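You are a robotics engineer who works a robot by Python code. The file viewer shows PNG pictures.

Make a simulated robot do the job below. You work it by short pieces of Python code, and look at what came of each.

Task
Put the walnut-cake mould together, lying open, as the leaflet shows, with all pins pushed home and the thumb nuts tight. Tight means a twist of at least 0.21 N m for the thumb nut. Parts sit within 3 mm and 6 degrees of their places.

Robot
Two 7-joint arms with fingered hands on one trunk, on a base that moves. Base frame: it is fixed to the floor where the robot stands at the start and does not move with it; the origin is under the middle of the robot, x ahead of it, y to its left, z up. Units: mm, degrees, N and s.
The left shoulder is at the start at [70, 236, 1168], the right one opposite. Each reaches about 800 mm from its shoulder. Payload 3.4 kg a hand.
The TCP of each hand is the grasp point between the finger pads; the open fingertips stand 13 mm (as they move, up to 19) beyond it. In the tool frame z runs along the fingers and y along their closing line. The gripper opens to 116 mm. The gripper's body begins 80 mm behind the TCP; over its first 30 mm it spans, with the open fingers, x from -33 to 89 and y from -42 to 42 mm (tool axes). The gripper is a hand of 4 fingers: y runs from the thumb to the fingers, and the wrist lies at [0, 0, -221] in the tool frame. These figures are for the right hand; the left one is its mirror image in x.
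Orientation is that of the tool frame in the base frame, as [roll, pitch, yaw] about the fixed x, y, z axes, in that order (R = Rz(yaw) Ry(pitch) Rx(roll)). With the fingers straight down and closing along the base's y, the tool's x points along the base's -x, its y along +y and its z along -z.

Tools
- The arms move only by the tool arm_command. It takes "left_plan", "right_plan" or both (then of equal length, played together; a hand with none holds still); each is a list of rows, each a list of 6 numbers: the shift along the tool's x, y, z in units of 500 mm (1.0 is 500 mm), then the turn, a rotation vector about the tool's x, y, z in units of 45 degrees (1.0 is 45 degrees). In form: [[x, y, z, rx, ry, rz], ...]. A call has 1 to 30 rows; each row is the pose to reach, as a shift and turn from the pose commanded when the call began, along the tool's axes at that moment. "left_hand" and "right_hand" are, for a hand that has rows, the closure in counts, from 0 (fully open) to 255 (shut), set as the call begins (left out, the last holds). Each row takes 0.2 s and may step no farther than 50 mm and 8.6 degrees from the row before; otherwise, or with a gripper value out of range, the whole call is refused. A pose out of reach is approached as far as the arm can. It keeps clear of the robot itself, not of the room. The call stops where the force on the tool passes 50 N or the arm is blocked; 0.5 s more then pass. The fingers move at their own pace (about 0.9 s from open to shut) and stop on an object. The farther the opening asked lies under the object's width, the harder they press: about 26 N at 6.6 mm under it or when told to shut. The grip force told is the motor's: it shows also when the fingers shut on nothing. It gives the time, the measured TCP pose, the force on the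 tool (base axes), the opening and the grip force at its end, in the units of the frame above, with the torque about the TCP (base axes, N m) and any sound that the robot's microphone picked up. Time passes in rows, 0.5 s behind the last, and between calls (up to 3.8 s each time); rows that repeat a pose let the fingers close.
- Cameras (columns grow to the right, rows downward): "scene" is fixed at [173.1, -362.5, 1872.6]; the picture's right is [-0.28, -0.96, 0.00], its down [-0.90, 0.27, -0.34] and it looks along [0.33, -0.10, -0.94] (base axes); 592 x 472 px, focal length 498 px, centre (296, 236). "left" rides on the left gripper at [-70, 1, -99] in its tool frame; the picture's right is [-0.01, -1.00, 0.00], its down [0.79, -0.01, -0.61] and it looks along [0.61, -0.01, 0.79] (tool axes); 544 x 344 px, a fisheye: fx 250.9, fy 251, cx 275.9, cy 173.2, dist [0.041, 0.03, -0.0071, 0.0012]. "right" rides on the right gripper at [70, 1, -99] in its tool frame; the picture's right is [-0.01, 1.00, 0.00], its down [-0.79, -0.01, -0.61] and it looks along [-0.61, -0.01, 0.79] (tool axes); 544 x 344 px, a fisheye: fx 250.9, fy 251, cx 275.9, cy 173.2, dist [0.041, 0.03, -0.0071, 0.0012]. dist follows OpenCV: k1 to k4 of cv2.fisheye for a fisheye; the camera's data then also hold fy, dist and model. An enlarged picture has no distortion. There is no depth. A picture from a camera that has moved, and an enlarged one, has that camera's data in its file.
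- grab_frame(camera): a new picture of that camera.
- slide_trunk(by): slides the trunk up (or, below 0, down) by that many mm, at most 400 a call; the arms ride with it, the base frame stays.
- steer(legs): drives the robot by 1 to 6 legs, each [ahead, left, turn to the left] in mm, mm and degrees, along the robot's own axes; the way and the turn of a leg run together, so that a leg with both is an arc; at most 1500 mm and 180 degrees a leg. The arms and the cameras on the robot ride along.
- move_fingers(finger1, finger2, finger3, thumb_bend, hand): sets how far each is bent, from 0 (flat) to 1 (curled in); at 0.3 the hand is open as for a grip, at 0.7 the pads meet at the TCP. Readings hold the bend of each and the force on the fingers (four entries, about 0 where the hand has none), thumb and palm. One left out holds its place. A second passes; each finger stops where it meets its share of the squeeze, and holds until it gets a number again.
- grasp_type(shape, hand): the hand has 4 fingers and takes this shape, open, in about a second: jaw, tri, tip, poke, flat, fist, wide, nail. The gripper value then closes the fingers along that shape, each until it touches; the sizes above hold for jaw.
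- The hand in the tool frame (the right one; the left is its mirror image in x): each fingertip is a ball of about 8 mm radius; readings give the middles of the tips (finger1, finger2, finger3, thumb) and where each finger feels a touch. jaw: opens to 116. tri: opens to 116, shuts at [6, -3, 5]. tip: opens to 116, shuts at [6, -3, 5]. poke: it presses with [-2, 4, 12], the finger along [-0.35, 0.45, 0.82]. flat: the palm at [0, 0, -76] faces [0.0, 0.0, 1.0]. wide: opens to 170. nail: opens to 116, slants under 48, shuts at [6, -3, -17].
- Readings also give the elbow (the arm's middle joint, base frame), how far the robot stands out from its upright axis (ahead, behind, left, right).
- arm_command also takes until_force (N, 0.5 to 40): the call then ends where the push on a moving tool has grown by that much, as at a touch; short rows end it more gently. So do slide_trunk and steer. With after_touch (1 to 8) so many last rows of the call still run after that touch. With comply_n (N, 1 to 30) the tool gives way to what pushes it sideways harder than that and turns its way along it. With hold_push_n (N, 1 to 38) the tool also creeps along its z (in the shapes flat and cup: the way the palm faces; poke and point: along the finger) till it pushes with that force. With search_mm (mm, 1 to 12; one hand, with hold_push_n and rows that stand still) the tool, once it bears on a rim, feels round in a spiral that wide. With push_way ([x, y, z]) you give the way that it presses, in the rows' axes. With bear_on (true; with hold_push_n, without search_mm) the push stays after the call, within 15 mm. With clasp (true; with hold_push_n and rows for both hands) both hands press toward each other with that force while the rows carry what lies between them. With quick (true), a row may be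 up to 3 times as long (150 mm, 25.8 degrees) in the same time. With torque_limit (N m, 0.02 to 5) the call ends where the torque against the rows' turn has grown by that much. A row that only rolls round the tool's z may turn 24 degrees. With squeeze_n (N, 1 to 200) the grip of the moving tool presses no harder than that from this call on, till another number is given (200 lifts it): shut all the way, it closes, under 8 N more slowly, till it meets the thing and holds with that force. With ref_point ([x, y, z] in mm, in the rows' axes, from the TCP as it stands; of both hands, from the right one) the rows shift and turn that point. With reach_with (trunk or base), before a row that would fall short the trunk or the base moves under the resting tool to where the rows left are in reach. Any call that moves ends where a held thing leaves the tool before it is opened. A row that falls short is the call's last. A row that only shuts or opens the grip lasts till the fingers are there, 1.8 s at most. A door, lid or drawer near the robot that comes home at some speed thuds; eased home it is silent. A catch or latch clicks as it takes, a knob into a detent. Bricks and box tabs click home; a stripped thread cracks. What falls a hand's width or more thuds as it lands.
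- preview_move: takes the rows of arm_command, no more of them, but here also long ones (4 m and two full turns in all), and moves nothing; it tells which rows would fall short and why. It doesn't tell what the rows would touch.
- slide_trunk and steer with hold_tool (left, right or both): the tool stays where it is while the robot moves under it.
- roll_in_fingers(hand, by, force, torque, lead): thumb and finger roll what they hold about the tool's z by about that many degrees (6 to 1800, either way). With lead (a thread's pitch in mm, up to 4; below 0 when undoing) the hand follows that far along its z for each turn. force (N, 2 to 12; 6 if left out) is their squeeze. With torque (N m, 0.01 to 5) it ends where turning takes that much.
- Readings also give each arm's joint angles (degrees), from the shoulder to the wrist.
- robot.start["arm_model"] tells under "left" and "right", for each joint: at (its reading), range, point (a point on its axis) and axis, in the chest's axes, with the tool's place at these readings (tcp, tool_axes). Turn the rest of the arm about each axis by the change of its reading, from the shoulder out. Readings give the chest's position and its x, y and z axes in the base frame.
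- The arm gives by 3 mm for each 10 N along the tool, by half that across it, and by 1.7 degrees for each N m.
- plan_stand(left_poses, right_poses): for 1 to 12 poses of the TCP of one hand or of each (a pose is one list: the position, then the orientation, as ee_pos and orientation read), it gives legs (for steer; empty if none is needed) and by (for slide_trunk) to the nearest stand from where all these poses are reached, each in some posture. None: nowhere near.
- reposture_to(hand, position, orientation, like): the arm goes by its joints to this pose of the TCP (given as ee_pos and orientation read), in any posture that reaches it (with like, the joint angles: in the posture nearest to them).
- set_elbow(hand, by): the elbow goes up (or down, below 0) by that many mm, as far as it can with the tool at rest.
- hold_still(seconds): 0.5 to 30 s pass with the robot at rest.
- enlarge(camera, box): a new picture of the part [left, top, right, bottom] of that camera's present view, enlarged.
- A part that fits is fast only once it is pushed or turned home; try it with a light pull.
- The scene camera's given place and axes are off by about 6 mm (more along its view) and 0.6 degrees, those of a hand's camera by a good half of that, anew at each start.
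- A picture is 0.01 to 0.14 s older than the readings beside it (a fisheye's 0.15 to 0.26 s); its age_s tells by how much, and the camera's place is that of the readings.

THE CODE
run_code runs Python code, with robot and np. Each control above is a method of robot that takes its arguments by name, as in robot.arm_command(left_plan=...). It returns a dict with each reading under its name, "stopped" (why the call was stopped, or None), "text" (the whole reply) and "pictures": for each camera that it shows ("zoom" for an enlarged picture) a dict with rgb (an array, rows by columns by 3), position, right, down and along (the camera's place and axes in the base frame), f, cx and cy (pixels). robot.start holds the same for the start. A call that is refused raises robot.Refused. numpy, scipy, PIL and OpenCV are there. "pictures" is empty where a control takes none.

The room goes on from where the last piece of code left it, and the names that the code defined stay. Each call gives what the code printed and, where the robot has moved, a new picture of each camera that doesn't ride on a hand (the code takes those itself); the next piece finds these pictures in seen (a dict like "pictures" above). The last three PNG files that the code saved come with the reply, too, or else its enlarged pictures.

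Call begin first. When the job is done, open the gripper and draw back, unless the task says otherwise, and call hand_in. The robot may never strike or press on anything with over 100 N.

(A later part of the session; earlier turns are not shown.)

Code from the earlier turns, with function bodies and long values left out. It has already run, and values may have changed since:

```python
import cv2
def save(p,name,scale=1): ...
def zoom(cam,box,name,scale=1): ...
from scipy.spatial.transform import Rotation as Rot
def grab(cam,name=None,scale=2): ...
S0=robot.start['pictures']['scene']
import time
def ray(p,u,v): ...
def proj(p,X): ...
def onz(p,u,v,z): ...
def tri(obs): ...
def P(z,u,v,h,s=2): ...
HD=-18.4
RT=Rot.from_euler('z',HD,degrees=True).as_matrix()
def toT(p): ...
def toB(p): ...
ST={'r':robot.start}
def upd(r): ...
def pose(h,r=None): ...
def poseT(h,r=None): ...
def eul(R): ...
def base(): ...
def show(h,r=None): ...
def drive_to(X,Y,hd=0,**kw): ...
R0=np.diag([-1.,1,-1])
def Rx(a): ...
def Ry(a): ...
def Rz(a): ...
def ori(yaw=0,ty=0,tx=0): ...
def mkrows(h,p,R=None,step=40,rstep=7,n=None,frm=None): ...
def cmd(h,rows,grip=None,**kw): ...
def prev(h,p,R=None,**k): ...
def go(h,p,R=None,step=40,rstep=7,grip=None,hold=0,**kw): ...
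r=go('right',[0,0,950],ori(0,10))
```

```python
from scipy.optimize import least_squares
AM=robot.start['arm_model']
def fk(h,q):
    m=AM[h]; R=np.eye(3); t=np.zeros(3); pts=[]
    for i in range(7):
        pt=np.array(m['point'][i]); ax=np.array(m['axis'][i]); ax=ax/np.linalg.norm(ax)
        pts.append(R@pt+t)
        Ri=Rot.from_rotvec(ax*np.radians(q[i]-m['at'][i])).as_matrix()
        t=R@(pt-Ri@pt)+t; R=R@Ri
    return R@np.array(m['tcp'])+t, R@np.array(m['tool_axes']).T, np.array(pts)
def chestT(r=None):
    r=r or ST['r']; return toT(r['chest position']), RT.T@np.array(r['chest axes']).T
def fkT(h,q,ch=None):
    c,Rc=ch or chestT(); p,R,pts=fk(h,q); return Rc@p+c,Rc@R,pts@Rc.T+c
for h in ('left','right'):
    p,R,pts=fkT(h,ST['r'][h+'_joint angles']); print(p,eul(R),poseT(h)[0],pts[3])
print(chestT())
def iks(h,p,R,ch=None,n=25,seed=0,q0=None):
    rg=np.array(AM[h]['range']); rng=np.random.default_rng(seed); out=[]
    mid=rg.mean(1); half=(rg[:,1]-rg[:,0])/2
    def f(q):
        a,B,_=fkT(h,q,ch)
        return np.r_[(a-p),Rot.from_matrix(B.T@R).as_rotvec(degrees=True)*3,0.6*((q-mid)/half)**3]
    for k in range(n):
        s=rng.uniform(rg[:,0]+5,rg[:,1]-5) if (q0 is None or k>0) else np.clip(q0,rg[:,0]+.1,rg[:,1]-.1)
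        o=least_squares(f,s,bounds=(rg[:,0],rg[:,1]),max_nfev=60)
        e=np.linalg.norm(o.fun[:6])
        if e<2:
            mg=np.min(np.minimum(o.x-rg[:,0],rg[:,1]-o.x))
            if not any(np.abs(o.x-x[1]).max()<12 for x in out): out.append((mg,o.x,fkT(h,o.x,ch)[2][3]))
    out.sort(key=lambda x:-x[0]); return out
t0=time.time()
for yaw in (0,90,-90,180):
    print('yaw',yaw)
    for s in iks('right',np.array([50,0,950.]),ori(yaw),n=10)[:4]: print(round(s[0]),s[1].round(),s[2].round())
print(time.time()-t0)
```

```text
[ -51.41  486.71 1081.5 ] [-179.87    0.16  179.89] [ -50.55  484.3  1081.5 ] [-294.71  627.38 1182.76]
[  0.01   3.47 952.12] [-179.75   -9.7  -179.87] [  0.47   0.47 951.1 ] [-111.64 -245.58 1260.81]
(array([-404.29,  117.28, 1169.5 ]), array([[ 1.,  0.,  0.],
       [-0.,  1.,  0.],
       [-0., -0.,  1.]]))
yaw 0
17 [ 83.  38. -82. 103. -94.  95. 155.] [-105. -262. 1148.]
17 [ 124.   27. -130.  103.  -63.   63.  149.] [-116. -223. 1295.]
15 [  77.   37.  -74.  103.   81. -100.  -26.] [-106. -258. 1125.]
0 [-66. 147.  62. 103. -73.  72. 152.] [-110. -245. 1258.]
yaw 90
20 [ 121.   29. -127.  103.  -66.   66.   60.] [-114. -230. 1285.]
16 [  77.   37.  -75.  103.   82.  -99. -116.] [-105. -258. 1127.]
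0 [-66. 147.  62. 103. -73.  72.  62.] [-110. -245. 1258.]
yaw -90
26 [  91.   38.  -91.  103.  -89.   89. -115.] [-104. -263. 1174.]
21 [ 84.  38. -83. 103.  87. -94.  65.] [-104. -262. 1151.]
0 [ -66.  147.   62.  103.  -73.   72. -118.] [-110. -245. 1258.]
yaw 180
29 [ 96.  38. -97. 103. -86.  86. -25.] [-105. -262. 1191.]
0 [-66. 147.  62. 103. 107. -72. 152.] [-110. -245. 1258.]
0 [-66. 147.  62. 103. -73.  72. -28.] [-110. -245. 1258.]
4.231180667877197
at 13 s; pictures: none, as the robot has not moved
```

```python
def repost(h,p,R,like=None):
    kw={} if like is None else {'like':[float(x) for x in like]}
    r=upd(robot.reposture_to(hand=h,position=[float(x) for x in toB(p)],orientation=[float(x) for x in eul(RT@R)],**kw))
    print('repost',r['stopped'],r[h+'_joint angles']); show(h); return r
go('right',[-60,-80,1080],ori(0))
s=iks('right',np.array([-40,-80,1060.]),ori(180),n=10)
for x in s: print(round(x[0]),x[1].round(),x[2].round())
try:
    r=repost('right',[-40,-80,1060],ori(180),s[0][1])
except robot.Refused as e: print(e)
```

```text
TXT: right joints allow a turn about the tool's z of: [20.0, -330.0]
19 [119.  60. -99. 125. -69.  95. -26.] [-194. -340. 1244.]
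18 [-29. 129.  46. 125. -57.  79. -34.] [-228. -316. 1326.]
15 [-25. 132.  42. 125. 126. -76. 144.] [-234. -308. 1339.]
repost None [118.6, 59.8, -98.1, 124.9, -68.8, 95.5, -25.1]
right T [ -41.54  -80.74 1060.2 ] eul [179.9   0.    0.1] F [ 0.16 -0.16 -0.1 ] M [ 0.01  0.03 -0.01] gap 116.1 gf 0.0 stop None
at 19 s; pictures: scene
```

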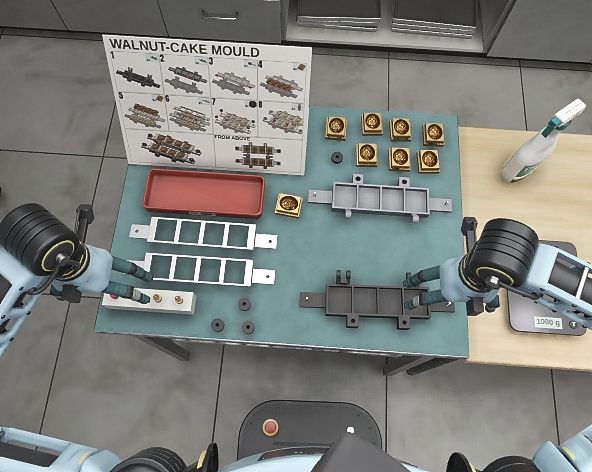

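```python
def camT(p):
    q=dict(p); q['position']=toT(p['position'])
    for k in ('right','down','along'): q[k]=np.array(p[k])@RT
    return q
def snap(cam,box=None,name=None,scale=2):
    if box is None: r=robot.grab_frame(camera=cam); p=r['pictures'][cam]
    else: r=robot.enlarge(camera=cam,box=[int(round(b)) for b in box]); p=r['pictures']['zoom']
    q=camT(p); q['cam']=cam
    if cam!='scene': q['tcp']=poseT(cam)
    if name: save(q,name,scale)
    return q
def snapat(cam,X,w=90,name=None,scale=2,full=None):
    f=full or (camT(S0) if cam=='scene' else snap(cam))
    u,v=proj(f,X)[0]; H,W=f['rgb'].shape[:2]; hh=w*H/W
    u=np.clip(u,w/2,W-w/2); v=np.clip(v,hh/2,H-hh/2)
    return snap(cam,[u-w/2,v-hh/2,u+w/2,v+hh/2],name,scale)
# camera on the right side (-Y), looking to +Y
r=go('right',[55,-130,900],ori(90,0)); show('right'); print(r['right_joint angles'])
f=snap('right',None,'a.png')
z=snapat('right',[52,-75,820],120,'b.png',full=f)
print({k:v for k,v in z.items() if k!='rgb'}, z['rgb'].shape)
```

```text
TXT: right joints allow a turn about the tool's z of: [120.0, -220.0]
right T [  56.94 -129.66  899.7 ] eul [179.6   0.2 -90.1] F [ 0.6   0.41 -0.2 ] M [0.02 0.01 0.03] gap 116.1 gf 0.0 stop None
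[102.0, 55.4, -113.1, 105.3, -86.4, 75.5, 47.9]
{'position': array([  57.18, -201.35,  998.7 ]), 'right': array([-1.  ,  0.01,  0.01]), 'down': array([0.01, 0.79, 0.61]), 'along': array([-0.  ,  0.61, -0.79]), 'f': 1105.3, 'cx': 243.3, 'cy': 318.5, 'age_s': 0.199, 'cam': 'right', 'tcp': (array([  56.94, -129.66,  899.7 ]), array([[-0.  , -1.  , -0.01],
       [-1.  ,  0.  ,  0.  ],
       [-0.  ,  0.01, -1.  ]]))} (544, 544, 3)
at 22 s; pictures: scene, a.png, b.png
```

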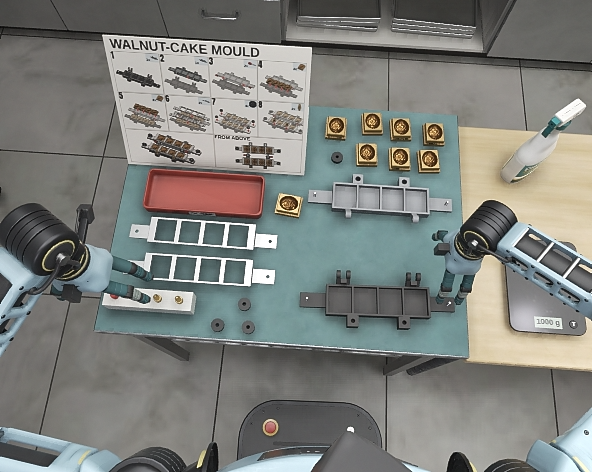

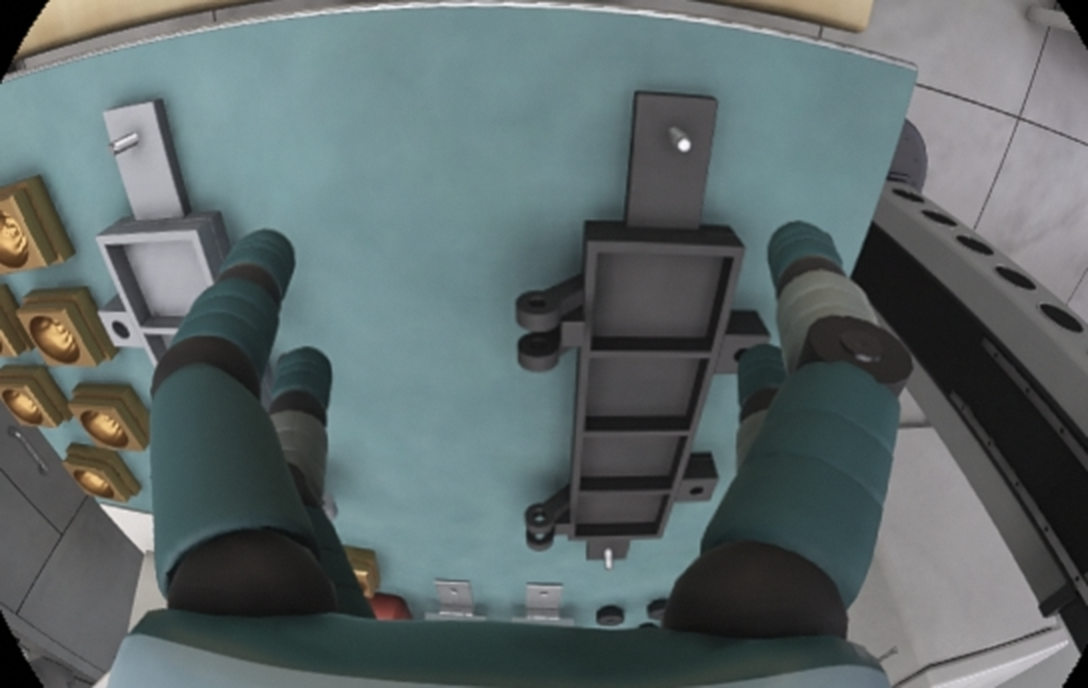

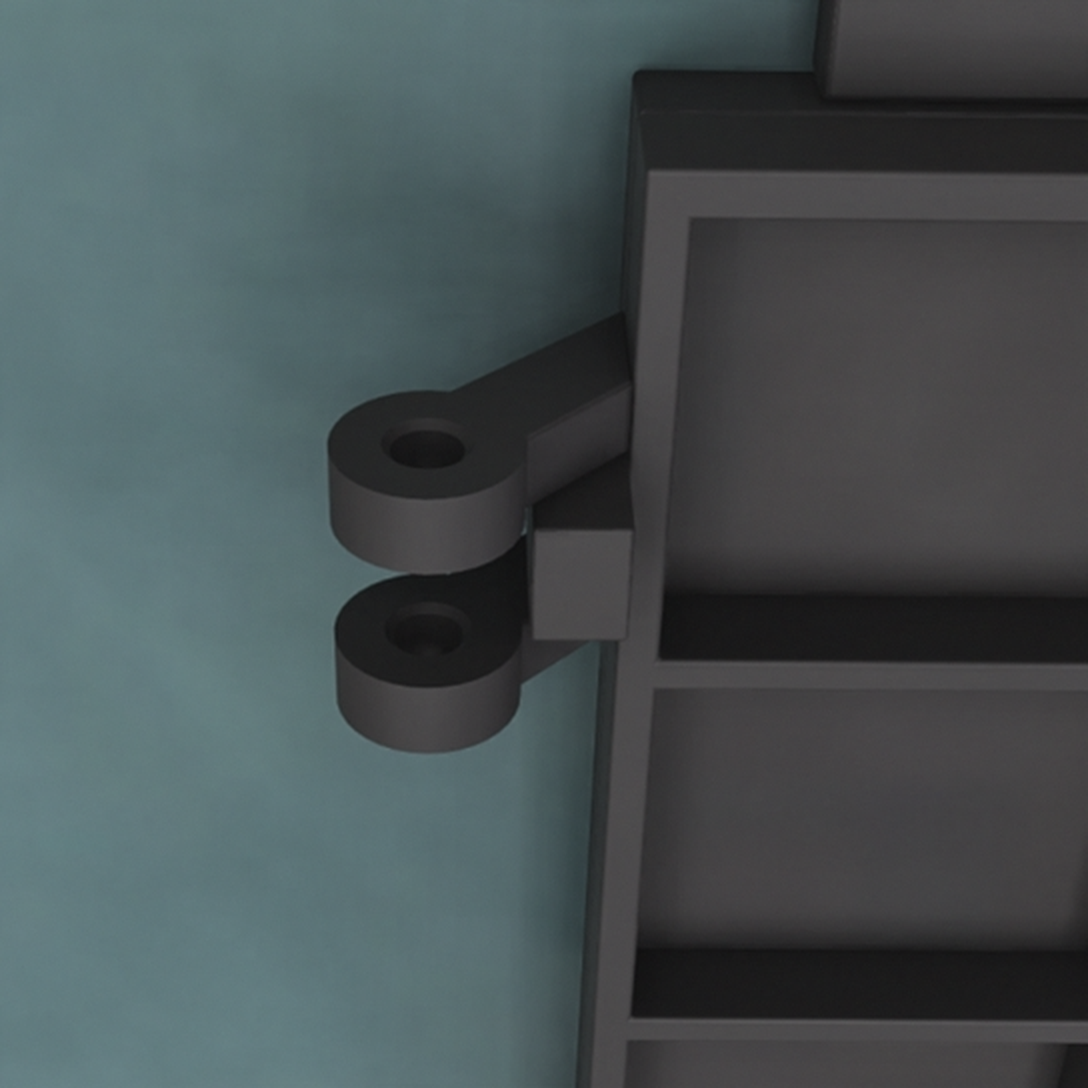

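```python
def shape(h,s):
    r=upd(robot.grasp_type(shape=s,hand=h)); return r
Z=[0.]*6
def grip(h,g,n=1,**kw):
    return cmd(h,[Z]*n,g,**kw)
TAB={}
for s in ('jaw','tri','tip','nail'):
    shape('right',s); TAB[s]=[]
    for g in (0,100,150,190,220,255):
        r=robot.arm_command(right_plan=[Z],right_hand=g); upd(r)
        TAB[s].append((g,r['right_finger_gap'],np.array(r['right_fingertips'])))
        print(s,g,r['right_finger_gap'],r['right_fingertips'],r['right_finger_force'])
        if g==220 and s!='jaw': snap('right',None,s+'.png',1.5)
show('right')
```

```text
jaw 0 116.1 [[18.9, 65.1, 5.2], [-19.0, 66.2, 4.6], [-19.5, -65.8, 5.0], [19.2, -66.8, 5.3]] 0.0
jaw 100 69.4 [[20.1, 42.5, 4.3], [-18.5, 42.4, 3.4], [-18.5, -43.6, 3.8], [19.4, -42.7, 3.2]] 0.0
jaw 150 45.8 [[19.9, 32.8, 5.3], [-18.6, 32.4, 4.9], [-19.0, -31.8, 6.0], [19.6, -31.4, 4.4]] 0.0
jaw 190 28.4 [[19.1, 21.7, 4.1], [-19.8, 21.7, 4.5], [-18.9, -22.0, 3.5], [19.5, -22.3, 5.4]] 0.1
jaw 220 14.0 [[18.9, 12.9, 4.3], [-19.1, 13.4, 3.9], [-19.4, -14.0, 4.4], [18.6, -15.2, 4.3]] 0.1
jaw 255 0.0 [[19.0, 3.9, 4.4], [-18.4, 5.4, 5.2], [-19.3, -5.1, 5.6], [18.7, -4.7, 4.7]] 25.7
tri 0 116.0 [[18.7, 66.4, 5.4], [-19.1, 66.1, 4.7], [-19.1, -65.8, 4.4], [18.7, -65.3, 5.2]] 0.0
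tri 100 69.6 [[18.9, 43.1, 4.5], [-18.8, 43.0, 4.1], [-19.0, -43.1, 4.1], [18.6, -43.0, 4.4]] 0.1
tri 150 47.0 [[19.2, 31.3, 5.3], [-18.7, 31.0, 4.7], [-19.0, -31.0, 4.7], [18.6, -32.2, 5.0]] 0.1
tri 190 28.7 [[19.0, 21.4, 4.7], [-19.7, 21.2, 4.1], [-19.2, -21.5, 4.0], [18.9, -21.7, 4.1]] 0.1
tri 220 16.3 [[20.3, 15.3, 4.8], [-18.7, 14.8, 3.6], [-18.4, -14.3, 4.1], [18.6, -16.4, 3.4]] 0.0
tri 255 0.0 [[19.7, 4.6, 5.3], [-19.5, 4.4, 3.8], [-19.4, -4.9, 3.8], [19.7, -5.2, 3.6]] 25.7
tip 0 116.1 [[19.4, 65.6, 5.0], [-18.5, 66.2, 4.8], [-19.4, -66.5, 5.5], [18.8, -66.1, 4.7]] 0.1
tip 100 70.4 [[18.8, 42.1, 5.2], [-19.1, 42.6, 4.8], [-19.3, -42.7, 5.2], [19.8, -43.5, 5.2]] 0.0
tip 150 46.9 [[18.6, 32.6, 5.0], [-18.4, 31.1, 4.6], [-18.2, -32.0, 5.1], [18.2, -31.5, 5.0]] 0.1
tip 190 28.1 [[18.8, 21.8, 4.8], [-18.8, 21.9, 5.1], [-18.5, -21.9, 5.5], [19.5, -22.1, 5.3]] 0.0
tip 220 14.8 [[18.7, 13.3, 4.2], [-19.4, 14.1, 4.3], [-19.8, -14.6, 4.4], [19.1, -15.9, 4.8]] 0.2
tip 255 0.2 [[19.5, 4.9, 4.4], [-19.7, 4.2, 4.3], [-18.5, -5.0, 4.1], [19.7, -3.9, 4.0]] 25.3
nail 0 115.9 [[18.6, 67.5, 4.9], [-18.7, 66.2, 4.6], [-18.4, -66.5, 5.2], [18.9, -66.4, 5.5]] 0.0
nail 100 70.5 [[19.4, 44.0, 4.4], [-18.9, 43.9, 3.5], [-19.1, -44.5, 4.3], [19.4, -42.7, 3.3]] 0.1
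nail 150 46.2 [[19.3, 27.4, -13.7], [-19.0, 27.3, -14.4], [-19.2, -27.3, -13.5], [20.0, -27.6, -14.0]] 0.1
nail 190 28.4 [[19.1, 21.8, -16.7], [-18.7, 21.5, -17.1], [-19.2, -22.8, -17.8], [18.9, -22.4, -17.3]] 0.1
nail 220 14.4 [[18.3, 14.5, -19.6], [-20.0, 14.3, -19.0], [-18.7, -14.1, -19.4], [19.0, -14.8, -17.8]] 0.1
nail 255 0.0 [[19.3, 5.6, -18.3], [-19.9, 5.1, -18.7], [-18.8, -5.5, -18.6], [19.1, -4.8, -18.8]] 26.1
right T [  56.37 -129.53  900.1 ] eul [179.8   0.3 -89.9] F [0.28 0.09 0.2 ] M [ 0.02 -0.    0.01] gap 0.0 gf 26.1 stop None
at 54 s; pictures: scene, tri.png, tip.png, nail.png
```

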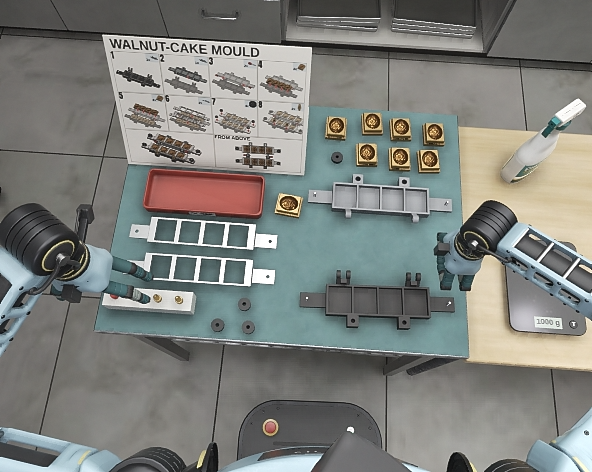

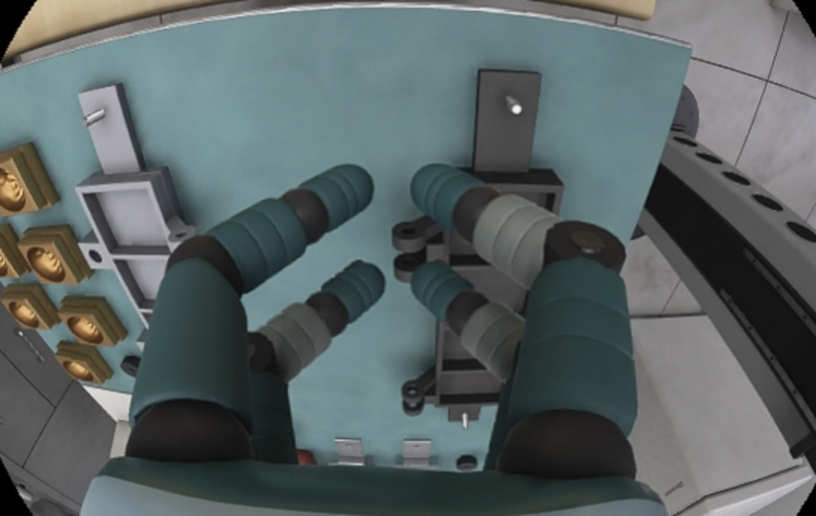

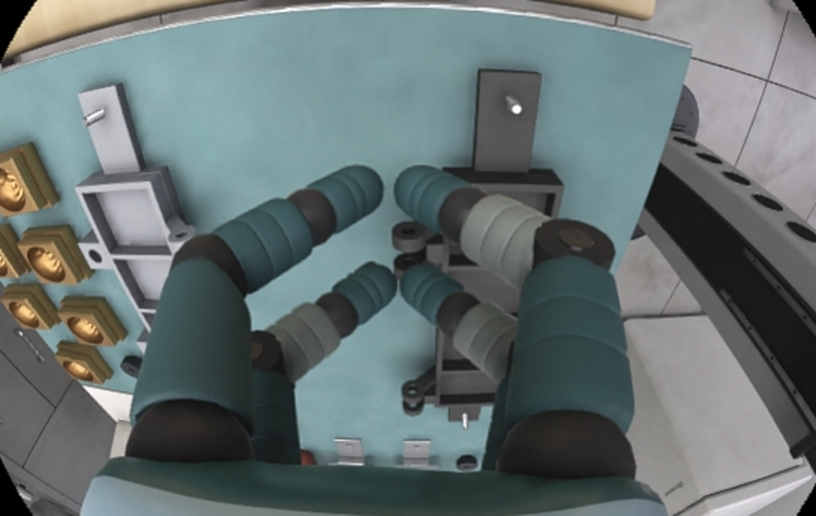

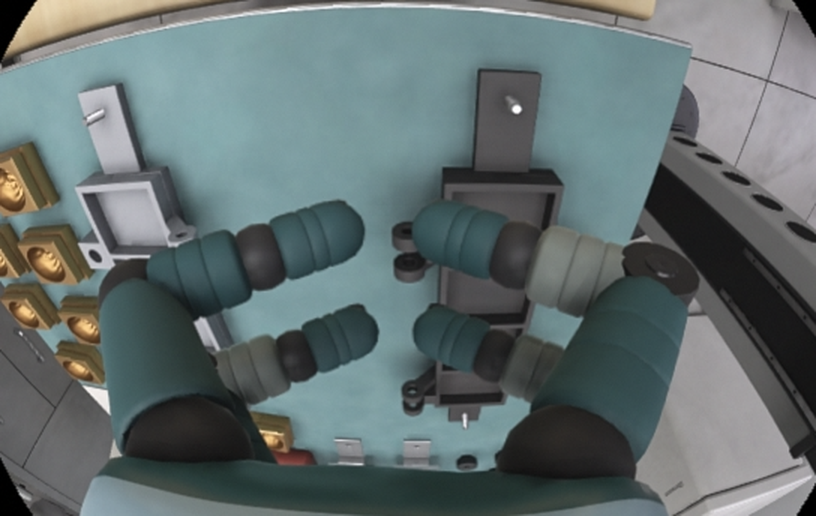

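```python
for u,v in [(650,170),(690,217),(658,660),(654,689),(632,1018),(627,1041)]: print(onz(z,u/2,v/2,813))
print(onz(z,634/2,71/2,795))
shape('right','jaw'); grip('right',0)
CAM={'right':np.array([70,1,-99.]),'left':np.array([-70,1,-99.])}
ALONG={'right':np.array([-.61,-.01,.79]),'left':np.array([.61,-.01,.79])}
def viewpose(h,X,R,dist):
    # TCP position such that the camera looks at X from dist
    return np.asarray(X,float)-R@(CAM[h]+ALONG[h]*dist)
VIEWS=[]
def takeviews(h,pts,w=150,store=VIEWS):
    robot.hold_still(seconds=0.5); 
    f=snap(h); ims=[snapat(h,X,w,full=f) for X in pts]
    store.append({'full':f,'ims':ims,'tcp':f['tcp']}); return ims
def hs(s=0.5): return upd(robot.hold_still(seconds=s))
def takeviews(h,pts,w=150,store=VIEWS):
    hs(); f=snap(h); ims=[snapat(h,X,w,full=f) for X in pts]
    store.append({'full':f,'ims':ims,'tcp':f['tcp']}); return ims
plan=[(90,0,230),(90,30,260),(135,15,250),(180,0,260),(180,35,280),(225,15,250),(270,0,230),(270,30,260),(45,15,250)]
for yaw,ty,d in plan:
    R=ori(yaw,ty); p=viewpose('right',[0,0,813],R,d)
    print(yaw,ty,p)
```

```text
[  41.63 -111.72  813.  ]
[  37.76 -106.94  813.  ]
[ 38.81 -54.73 813.  ]
[ 39.09 -50.74 813.  ]
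[ 39.94   1.06 813.  ]
[ 40.43   5.19 813.  ]
[  42.05 -113.52  795.  ]
TXT: right joints allow a turn about the tool's z of: [120.0, -220.0]
90 0 [ -1.3 -70.3 895.7]
90 30 [ -1.6  -23.53 949.45]
135 15 [ 37.26 -39.38 929.5 ]
180 0 [ 88.6  -1.6 919.4]
180 35 [ 12.48  -1.8  970.92]
225 15 [ 39.38  37.26 929.5 ]
270 0 [  1.3  70.3 895.7]
270 30 [  1.6   23.53 949.45]
45 15 [-39.38 -37.26 929.5 ]
at 55 s; pictures: scene
```

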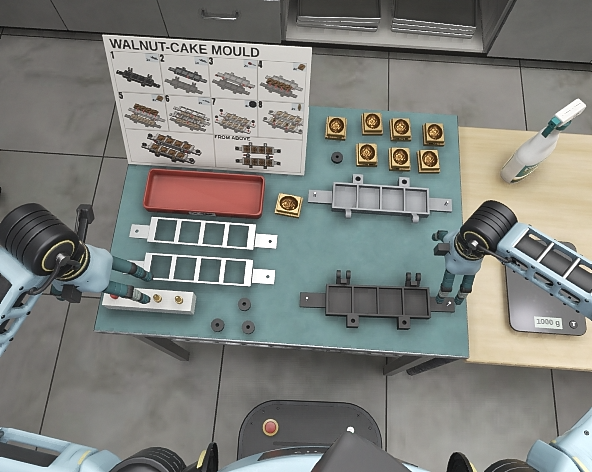

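```python
QUIET=True
def cmd(h,rows,grip=None,**kw):
    a={h+'_plan':rows}
    if grip is not None: a[h+'_hand']=int(grip)
    r=upd(robot.arm_command(**a,**kw))
    if r['stopped']: print('STOPPED:',r['stopped'])
    extra=[l for l in r['text'].split('\n') if not any(l.startswith(k) for k in ('t:','left_','right_','trunk travel','robot x','stands out','chest ','left joints allow','right joints allow'))]
    if extra: print('TXT:',' | '.join(extra))
    return r
plan=[(45,15,250),(90,0,230),(90,30,260),(135,15,250),(180,0,260),(180,30,280),(225,15,250),(270,0,230),(270,30,260)]
t0=time.time()
for yaw,ty,d in plan:
    R=ori(yaw,ty); p=viewpose('right',[8,0,813],R,d)
    r=go('right',p,R)
    ims=takeviews('right',[[8,-55,813],[8,55,813]],170)
    pp,RR=poseT('right'); print(yaw,ty,pp-p,Rot.from_matrix(R.T@RR).as_rotvec(degrees=True),r['right_joint angles'])
print(time.time()-t0)
def mosaic(ims,name,cols=4,scale=1):
    H=max(i.shape[0] for i in ims);W=max(i.shape[1] for i in ims); rows=-(-len(ims)//cols)
    M=np.zeros((rows*H,cols*W,3),np.uint8)
    for k,i in enumerate(ims): M[k//cols*H:k//cols*H+i.shape[0],k%cols*W:k%cols*W+i.shape[1]]=i
    save({'rgb':M},name,scale)
mosaic([i['rgb'] for v in VIEWS for i in v['ims']],'a.png',6,0.5)
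```

```text
45 15 [ 0.28  1.83 -0.9 ] [0.37 0.1  0.1 ] [106.6, 37.3, -112.2, 113.2, -75.9, 87.5, 116.1]
90 0 [-0.83  0.06  0.4 ] [-0.1 -0.   0.3] [102.3, 52.1, -113.7, 117.3, -89.5, 74.1, 63.7]
90 30 [ 2.06 -1.27 -0.85] [ 0.15 -0.   -0.09] [107.1, 20.4, -112.9, 104.1, -84.0, 99.6, 78.8]
135 15 [-1.33  0.46  0.6 ] [-0.03  0.1   0.1 ] [107.7, 38.1, -113.3, 114.7, -95.8, 80.6, 30.5]
180 0 [-0.66 -0.1  -0.2 ] [ 0.1  0.1 -0. ] [99.0, 30.8, -106.3, 90.1, -82.1, 78.3, -33.0]
180 30 [ 2.04 -0.69 -0.33] [ 0.15 -0.3   0.09] [111.2, 44.6, -111.5, 132.6, -114.1, 74.1, 2.3]
225 15 [-1.51  0.97 -0.5 ] [-0.03 -0.1   0.1 ] [105.1, 39.4, -110.5, 114.4, -91.3, 62.3, -60.5]
270 0 [-0.06 -0.51  0.5 ] [ 0.   0.1 -0. ] [101.3, 24.3, -110.6, 105.3, -83.9, 71.9, -102.0]
270 30 [-0.92  0.43  1.35] [-0.15 -0.1   0.09] [97.6, 56.9, -103.0, 118.0, -72.6, 56.7, -125.7]
64.75016856193542
at 77 s; pictures: scene, a.png
```

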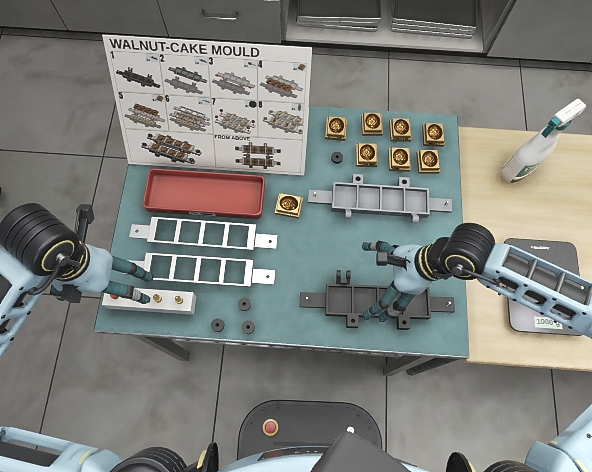

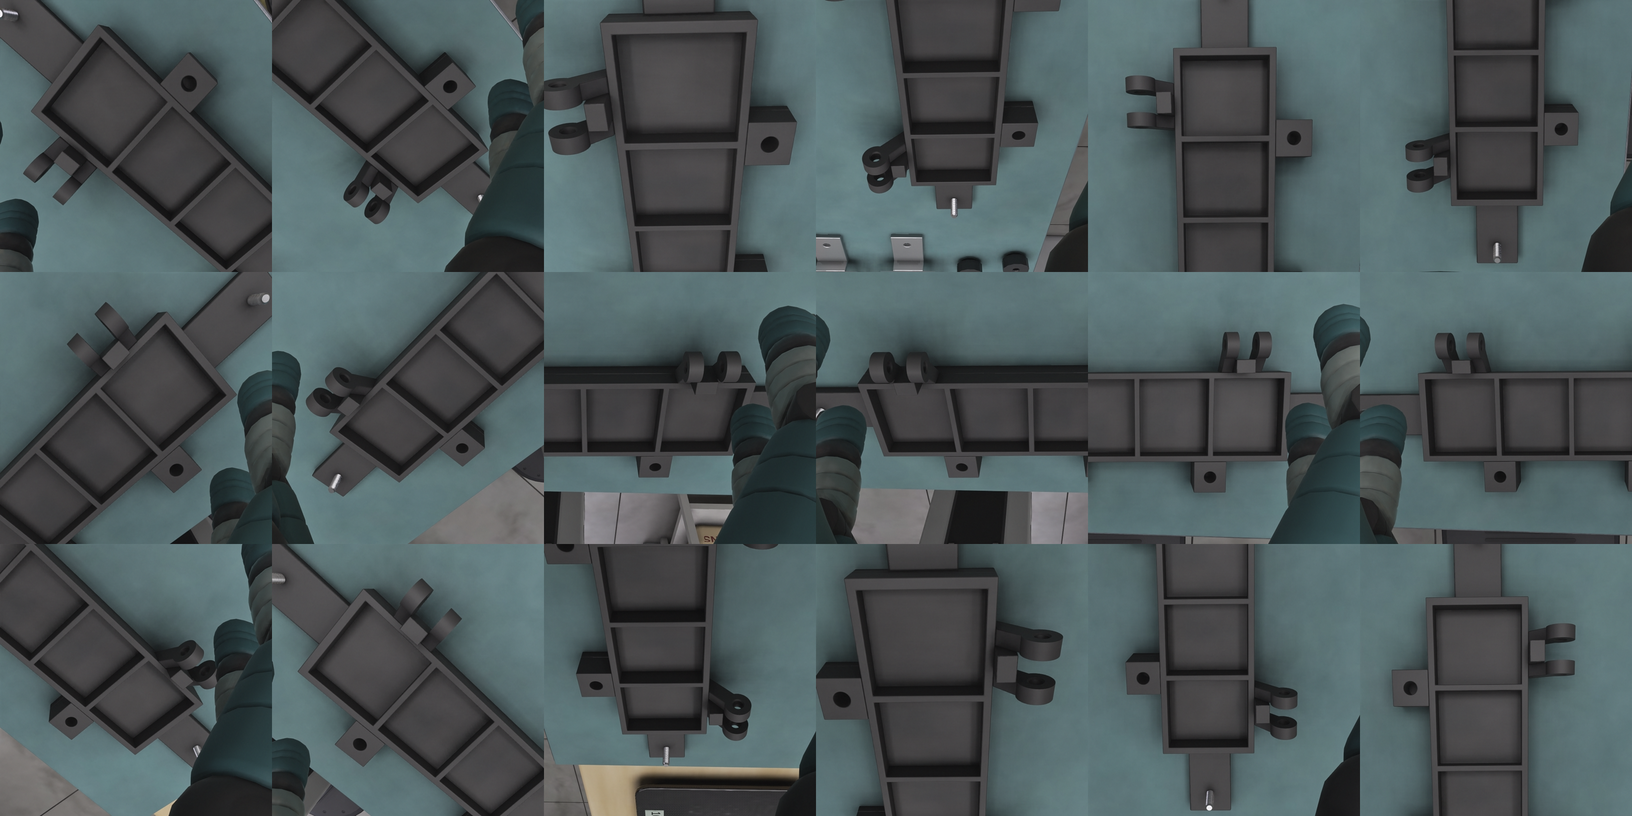

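```python
from scipy.ndimage import map_coordinates, gaussian_filter
CAL={'right':np.zeros(6),'left':np.zeros(6),'scene':np.zeros(6)}
def corr(q,c=None,extra=None):
    c=CAL[q['cam']] if c is None else c
    if extra is not None: c=c+extra
    o=dict(q); Rt=q['tcp'][1] if q['cam']!='scene' else np.eye(3)
    dR=Rot.from_rotvec(Rt@c[3:],degrees=True).as_matrix()
    o['position']=q['position']+Rt@c[:3]
    for k in ('right','down','along'): o[k]=dR@q[k]
    return o
def gray(q):
    if 'g' not in q: q['g']=gaussian_filter(q['rgb'].astype(float).mean(2),0.8)
    return q['g']
def findhole(q,X,rad,search=10,dark=True):
    # dark blob nearest to the projected point
    c=corr(q); u,v=proj(c,X)[0]; g=gray(q); s=q['f']/np.linalg.norm(np.asarray(X)-c['position'])
    R=int((rad+search)*s)
    if not (R*0.5<u<g.shape[1]-R*0.5 and R*0.5<v<g.shape[0]-R*0.5): return None
    gg=gaussian_filter(g,rad*s*0.5)-gaussian_filter(g,rad*s*1.2)
    yy,xx=np.mgrid[:g.shape[0],:g.shape[1]]; m=np.hypot(xx-u,yy-v)<search*s
    k=np.argmin(np.where(m,gg if dark else -gg,1e9)); return np.array([k%g.shape[1],k//g.shape[1]],float)
obs=[]
for v in VIEWS:
    for q,y in zip(v['ims'],(-53,57)):
        hh=findhole(q,[-37,y,813],3.5,9)
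        if hh is not None: obs.append((q,0 if y<0 else 1,hh))
def f(x):
    return np.concatenate([proj(corr(q,x[:6]),x[6+3*k:9+3*k])[0]-h for q,k,h in obs]+[x[:3]/3,x[3:6]/0.4])
o=least_squares(f,np.r_[np.zeros(6),-37,-53,813,-37,57,813],loss='soft_l1',f_scale=2)
print(o.x,o.fun)
```

```text
[  1.82  -8.69  -1.68  -1.42  -0.63  -0.39 -36.29 -54.58 817.48 -35.46  56.33 820.88] [ 11.34  19.24   8.92  12.14   0.44  -1.04  -2.11  -1.54  -2.78   2.75  -0.98   1.36  -0.87 -21.69  -1.84 -15.22  -0.2    8.2    6.69  16.65  13.19 -30.48
  12.22 -25.13   4.87  15.94   7.27  24.42  -5.    -4.56  -2.68  -1.3   -8.37   0.84  -7.1  -25.19   0.61  -2.9   -0.56  -3.56  -1.57  -0.97]
at 77 s; pictures: none, as the robot has not moved
```

```python
ims=[]
for q,k,h in obs:
    im=q['rgb'].copy(); cv2.circle(im,(int(h[0]),int(h[1])),4,(255,0,0),-1)
    u,v=proj(q,[-37,(-53,57)[k],813])[0]; cv2.circle(im,(int(u),int(v)),4,(0,255,0),-1)
    ims.append(im)
mosaic(ims,'a.png',6,0.5)
```

```text
at 77 s; pictures: a.png
```

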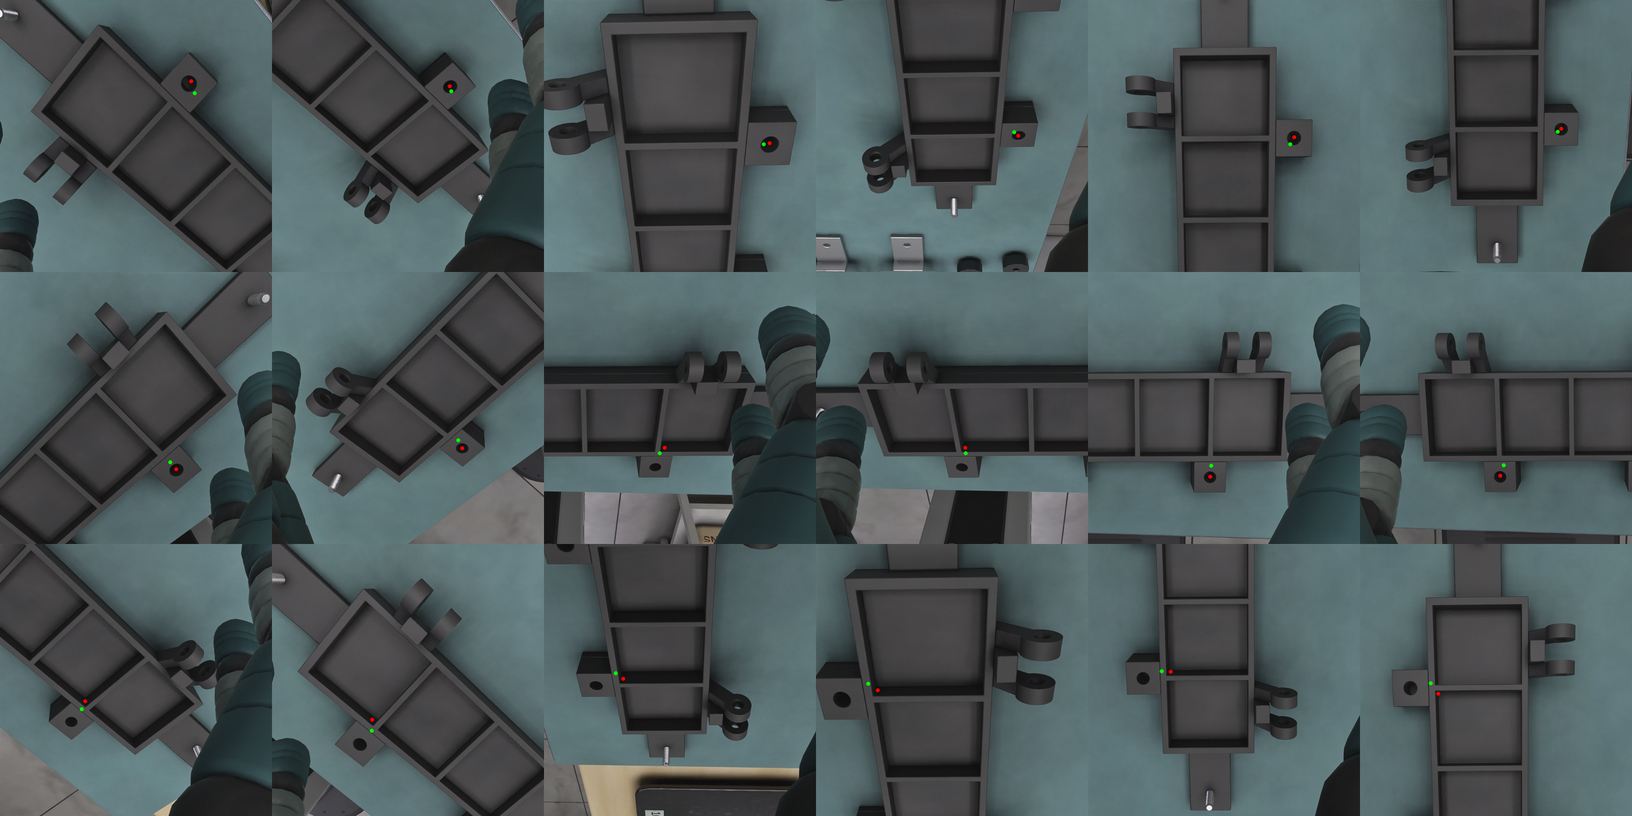

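```python
man=[(189,83),(450,86),(769,144),(1018,135),(1294,138),(1561,129),(176,470),(462,448),(655,467),(962,467),(1210,477),(1500,476),(71,721),(360,744),(596,685),(842,699),(1143,678),(1410,688)]
obs=[(q,k,np.array([(m[0]%272)*2,(m[1]%272)*2],float)) for (q,k,h),m in zip(obs,man)]
o=least_squares(f,np.r_[np.zeros(6),-37,-53,813,-37,57,813],loss='soft_l1',f_scale=2)
print(o.x,o.fun)
CAL['right']=o.x[:6].copy()
def seg(a,b,side,n=8,m=0.12):
    # points along a->b, side: 3D direction in which the picture gets brighter (None: either)
    a=np.array(a,float);b=np.array(b,float); t=(b-a)/np.linalg.norm(b-a)
    return [(a+(b-a)*s,t,side) for s in np.linspace(m,1-m,n)]
def circ(c,r,sgn,n=16,e1=(1,0,0),e2=(0,1,0),a0=0,a1=360):
    e1=np.array(e1,float);e2=np.array(e2,float);out=[]
    for a in np.radians(np.linspace(a0,a1,n,endpoint=(a1-a0)<360)):
        d=np.cos(a)*e1+np.sin(a)*e2; out.append((np.array(c)+r*d,-np.sin(a)*e1+np.cos(a)*e2,None if sgn==0 else sgn*d))
    return out
def pack(L):
    return np.array([l[0] for l in L]),np.array([l[1] for l in L]),np.array([np.zeros(3) if l[2] is None else l[2] for l in L],float)
def place(M,x,y,z,yaw,R=None):
    R=Rz(yaw) if R is None else R
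    return M[0]@R.T+[x,y,z],M[1]@R.T,M[2]@R.T
def match(c,g,M,rng,thr=2.0):
    Pn,T,S=M; a=proj(c,Pn); t=proj(c,Pn+T*0.5)-a; t/=np.linalg.norm(t,axis=1)[:,None]+1e-9
    n=np.stack([-t[:,1],t[:,0]],1); sd=((proj(c,Pn+S*0.5)-a)*n).sum(1); sg=np.sign(sd)*(np.abs(S).sum(1)>0)
    s=np.arange(-rng-1,rng+1.01,0.5); val=0
    for k in (-2,-1,0,1,2):
        xy=a[:,None,:]+n[:,None,:]*s[None,:,None]+t[:,None,:]*k
        val=val+map_coordinates(g,[xy[...,1]-0.5,xy[...,0]-0.5],order=1,mode='nearest')/5
    d=val[:,2:]-val[:,:-2]; s=s[1:-1]
    d=np.where(sg[:,None]==0,np.abs(d),d*sg[:,None])
    k=np.argmax(d[:,1:-1]*(1-0.3*(s[1:-1]/rng)**2),1)+1; i=np.arange(len(k))
    den=d[i,k-1]-2*d[i,k]+d[i,k+1]; off=s[k]+0.5*np.clip(0.5*(d[i,k-1]-d[i,k+1])/np.where(np.abs(den)<1e-9,-1e-9,den),-1,1)
    ok=(d[i,k]>thr)&(a[:,0]>4)&(a[:,1]>4)&(a[:,0]<g.shape[1]-4)&(a[:,1]<g.shape[0]-4)&((Pn-c['position'])@c['along']>20)
    return ok,a+n*off[:,None],n
def edgefit(ims,model,x0,camf=None,prior=None,rngs=(10,6,4,2.5),thr=2.0,verbose=True):
    x=np.array(x0,float); camf=camf or (lambda x,i,q:corr(q))
    for rng in rngs:
        M=model(x); ms=[match(camf(x,i,q),gray(q),M,rng,thr) for i,q in enumerate(ims)]
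        def f(x):
            Pn=model(x)[0]
            r=[((proj(camf(x,i,q),Pn[m[0]])-m[1][m[0]])*m[2][m[0]]).sum(1) for i,(q,m) in enumerate(zip(ims,ms)) if m[0].any()]
            return np.concatenate(r+([prior(x)] if prior else []))
        o=least_squares(f,x,loss='cauchy',f_scale=max(0.6,rng/5),max_nfev=25); x=o.x
    if verbose: print('n',len(o.fun),'med',np.median(np.abs(o.fun)).round(2),'inl',(np.abs(o.fun)<1).mean().round(2))
    return x
def overlay(q,Pn,c=None,col=(255,0,0),im=None,scale=1):
    im=q['rgb'].copy() if im is None else im
    if scale!=1 and im.shape[0]==q['rgb'].shape[0]: im=cv2.resize(im,None,fx=scale,fy=scale,interpolation=cv2.INTER_CUBIC)
    for u,v in proj(c or corr(q),Pn):
        if abs(u)<5000 and abs(v)<5000: cv2.circle(im,(int(round((u*scale-.5)*16)),int(round((v*scale-.5)*16))),20,col,-1,cv2.LINE_AA,4)
    return im
def rect(cx,cy,z,a,b,sgn,n=6):
    # a along x, b along y; sgn=+1: brighter outside
    X=np.array([1.,0,0]);Y=np.array([0,1.,0]); s=(lambda v:None if sgn==0 else sgn*v)
    return seg([cx+a/2,cy-b/2,z],[cx+a/2,cy+b/2,z],s(X),n)+seg([cx-a/2,cy-b/2,z],[cx-a/2,cy+b/2,z],s(-X),n)+seg([cx-a/2,cy+b/2,z],[cx+a/2,cy+b/2,z],s(Y),n)+seg([cx-a/2,cy-b/2,z],[cx+a/2,cy-b/2,z],s(-Y),n)
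def half_model(a,b,pitch,hx,hy,hr,hz):
    L=[]
    for k in (-1.5,-.5,.5,1.5): L+=rect(0,k*pitch,0,a,b,1)
    for s in (-1,1): L+=circ([hx,s*hy,hz],hr,1)
    return pack(L)
IM=[q for v in VIEWS for q in v['ims']]
h1,h2=o.x[6:9],o.x[9:12]; mid=(h1+h2)/2; yaw=-np.degrees(np.arctan2(h2[0]-h1[0],h2[1]-h1[1])); print(mid,yaw,np.linalg.norm(h1-h2))
M=place(half_model(56,51,55,-45,55,4.3,0),mid[0]+45,mid[1],mid[2]-2,yaw)
mosaic([overlay(q,M[0]) for q in IM[:12]],'a.png',4,0.7)
```

```text
[  0.83   6.54  -1.47  -0.04  -0.11   0.38 -44.33 -55.93 821.64 -43.61  53.27 822.03] [ 0.04 -1.91 -1.16 -2.15  0.32  2.97  0.07  2.77  0.1   0.05  0.64  0.26 -2.15 -0.5  -2.16  0.39  3.73 -1.8   3.17 -0.91 -0.3  -0.71  0.24 -0.02 -0.75  4.08
 -2.39  3.12  1.35 -1.01  1.67 -1.5  -0.93  0.46  0.13  0.33  0.28  2.18 -0.49 -0.09 -0.28  0.95]
[-43.97  -1.33 821.84] -0.3770690638610911 109.20265227595192
at 77 s; pictures: a.png
```

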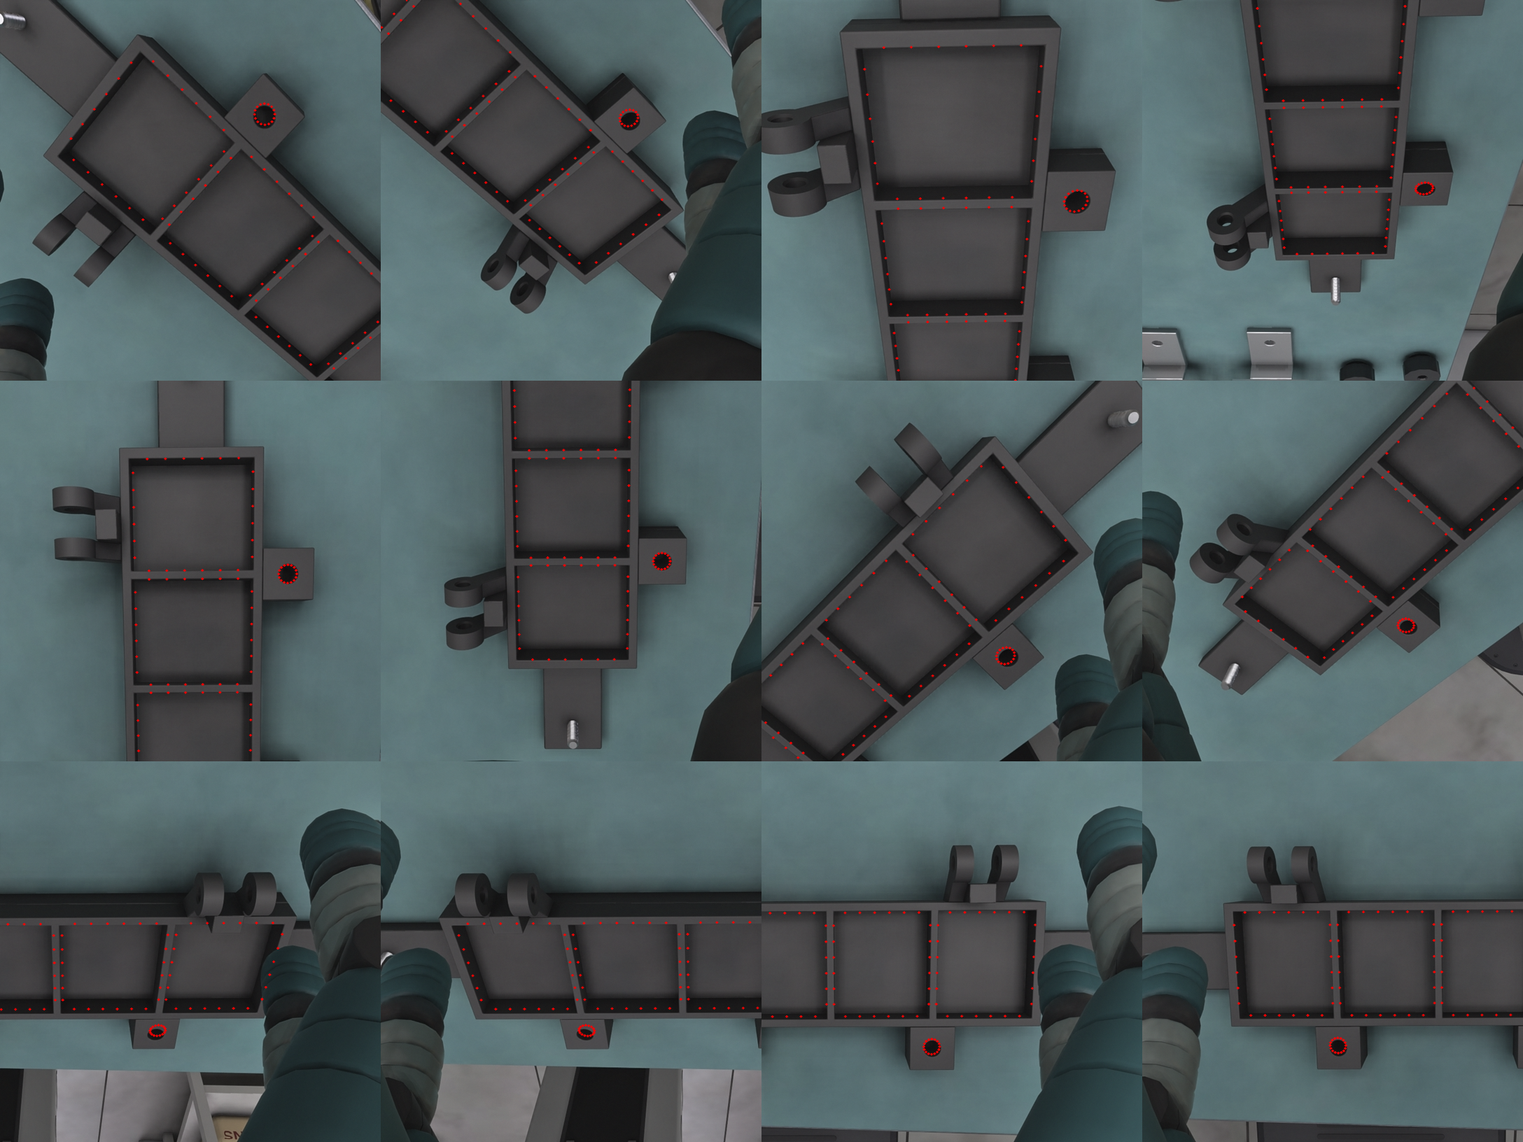

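```python
nV=len(VIEWS)
def model(x): return place(half_model(*x[10:17]),*x[6:10])
def camf(x,i,q): return corr(q,x[:6],x[17+6*(i//2):23+6*(i//2)])
def prior(x): return np.r_[x[:3]/4,x[3:6]/0.5,(x[17:].reshape(-1,6)/[.3,.3,.3,.08,.08,.08]).ravel()*0.7]
x0=np.r_[CAL['right'],mid[0]+45,mid[1],mid[2]-2,yaw,57,51,54.5,-45,54.5,4.5,2,np.zeros(6*nV)]
t0=time.time()
x=edgefit(IM,model,x0,camf,prior,rngs=(8,4,2.5))
print(time.time()-t0)
print('cal',x[:6],'pose',x[6:10],'dims',x[10:17]); print(x[17:].reshape(-1,6))
XC=x.copy(); CAL['right']=x[:6].copy()
```

```text
n 1516 med 0.08 inl 0.99
5.67634654045105
cal [ 0.76  5.76 -0.51  0.05 -0.27  0.07] pose [  1.74  -1.67 823.13   0.02] dims [ 57.68  50.7   54.16 -45.14  54.16   4.53   0.27]
[[-0.02 -0.03  1.33 -0.    0.01  0.02]
 [-1.13  0.   -0.36 -0.   -0.03  0.05]
 [ 0.06  0.05 -0.08  0.01  0.03 -0.04]
 [ 0.02 -0.52  0.02  0.   -0.01  0.06]
 [ 0.09  1.43  0.06 -0.04  0.01 -0.01]
 [-0.09  0.16  0.11 -0.04  0.14  0.03]
 [-0.18 -0.23 -1.2   0.04 -0.03 -0.06]
 [ 0.05  0.68  0.09  0.02 -0.01 -0.05]
 [ 0.09 -0.03 -0.06  0.01 -0.01  0.  ]]
at 77 s; pictures: none, as the robot has not moved
```

```python
DIM=XC[10:17].copy(); DK=XC[6:10].copy()
HM=half_model(*DIM)
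def fixcam(q,e):
    c=corr(q,extra=e); c['fixed']=True; return c
FC=[camf(XC,i,q) for i,q in enumerate(IM)]
def toobj(c,pz):
    o=dict(c); R=Rz(pz[3]); o['position']=(c['position']-pz[:3])@R
    for k in ('right','down','along'): o[k]=c[k]@R
    return o
OC=[toobj(c,DK) for c in FC]
# manual picks from the mosaic (0.7 scale, 381 px tiles)
def mp(u,v): 
    i=int(v//381)*4+int(u//381); return (OC[i],(u%380.8)/0.7,(v%380.8)/0.7)
print('outer corner',tri([mp(842,32),mp(120,448),mp(43,155)]))
print('knuckle hole',tri([mp(1226,222),mp(461,587),mp(1240,527)]))
print('stud top',tri([mp(1335,299),mp(572,743),mp(1229,681)]))
print('ear corner',tri([mp(544,748),mp(1199,666),mp(1311,292)]))
print('lug corner',tri([mp(313,600),mp(1105,230),mp(303,119)]))
zc=toobj(corr(z),DK)
print([onz(zc,u/2,v/2,0) for u,v in [(650,170),(690,217)]])
for h in (-20,-22,-24,-26): print(h,onz(zc,634/2,71/2,h))
```

```text
outer corner (array([  32.42, -111.18,    0.48]), [0.17939525569331083, 0.15713583712251197, 0.10640371486308164])
knuckle hole (array([53.39, 62.57, 10.87]), [1.1644327282761422, 0.13793948055144287, 1.0428641764316202])
stud top (array([  0.44, 152.42,  -0.96]), [0.32565188976451664, 1.0209719038417844, 1.3234612550000002])
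ear corner (array([ 15.94, 166.04, -13.42]), [0.22787321662445498, 0.3282812484737915, 0.23332286292382884])
lug corner (array([-56.49, -42.37,   0.65]), [0.45789061606589054, 0.533947419280069, 0.6836509680861392])
[array([  35.12, -114.4 ,    0.  ]), array([  31.45, -109.84,    0.  ])]
-20 [  35.32 -114.77  -20.  ]
-22 [  35.17 -113.89  -22.  ]
-24 [  35.03 -113.02  -24.  ]
-26 [  34.88 -112.15  -26.  ]
at 77 s; pictures: none, as the robot has not moved
```

```python
def locate(ims,Mw,rngs=(14,7,3),sig=(2,0.15),verbose=True,thr=2.0):
    x=edgefit(ims,lambda x:Mw,np.zeros(6),lambda x,i,q:corr(q,extra=x),lambda x:np.r_[x[:3]/sig[0],x[3:]/sig[1]]*0.5,rngs=rngs,verbose=verbose,thr=thr)
    return x
e=locate([z],place(HM,*DK),rngs=(30,12,5,3)); print(e)
zc=toobj(corr(z,extra=e),DK)
print([onz(zc,u/2,v/2,0) for u,v in [(650,170),(690,217)]])
for h in (-20,-22,-24,-26): print(h,onz(zc,634/2,71/2,h))
def ony(c,u,v,y):
    o,d=ray(c,u,v); return o+d*(y-o[1])/d[1]
def onx(c,u,v,x):
    o,d=ray(c,u,v); return o+d*(x-o[0])/d[0]
for y in (-88,-90): print(y,[ony(zc,u/2,v/2,y) for u,v in [(424,440),(328,445),(527,445),(383,440),(466,440),(391,448),(463,448)]])
def kn(x):
    kx,kz,R,yc,g,t,rc=x; L=[]
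    for s in (-1,1):
        for y in (yc-g/2-t,yc-g/2,yc+g/2,yc+g/2+t):
            L+=circ([kx,s*y,kz],R,0,9,(1,0,0),(0,0,1),0,130)
    return pack(L)
IM2=IM+[z]; OC2=OC+[zc]
xk=edgefit(IM2,kn,[53,11,9,75,13,8,4],lambda x,i,q:OC2[i],lambda x:(x[6:]-4),rngs=(6,4,2),thr=1.5); print(xk)
mosaic([overlay(IM2[i],kn(xk)[0],OC2[i]) for i in (0,2,4,13,15,18)],'a.png',3,1)
```

```text
n 45 med 0.17 inl 0.96
[-2.46  0.54 -2.44  0.11  0.   -1.41]
[array([  32.63, -111.13,    0.  ]), array([  28.79, -106.6 ,    0.  ])]
-20 [  32.9  -111.61  -20.  ]
-22 [  32.73 -110.74  -22.  ]
-24 [  32.57 -109.87  -24.  ]
-26 [  32.41 -109.    -26.  ]
-88 [array([ 52.48, -88.  ,   8.06]), array([ 61.2 , -88.  ,   9.01]), array([ 43.08, -88.  ,   8.77]), array([ 56.23, -88.  ,   8.11]), array([ 48.64, -88.  ,   8.01]), array([ 55.46, -88.  ,   9.43]), array([ 48.91, -88.  ,   9.35])]
-90 [array([ 52.42, -90.  ,  11.16]), array([ 60.98, -90.  ,  12.09]), array([ 43.19, -90.  ,  11.86]), array([ 56.1 , -90.  ,  11.21]), array([ 48.65, -90.  ,  11.11]), array([ 55.34, -90.  ,  12.51]), array([ 48.92, -90.  ,  12.42])]
n 665 med 0.17 inl 0.95
[52.17 11.5   8.92 75.24 13.02  8.03  4.  ]
at 77 s; pictures: a.png
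```

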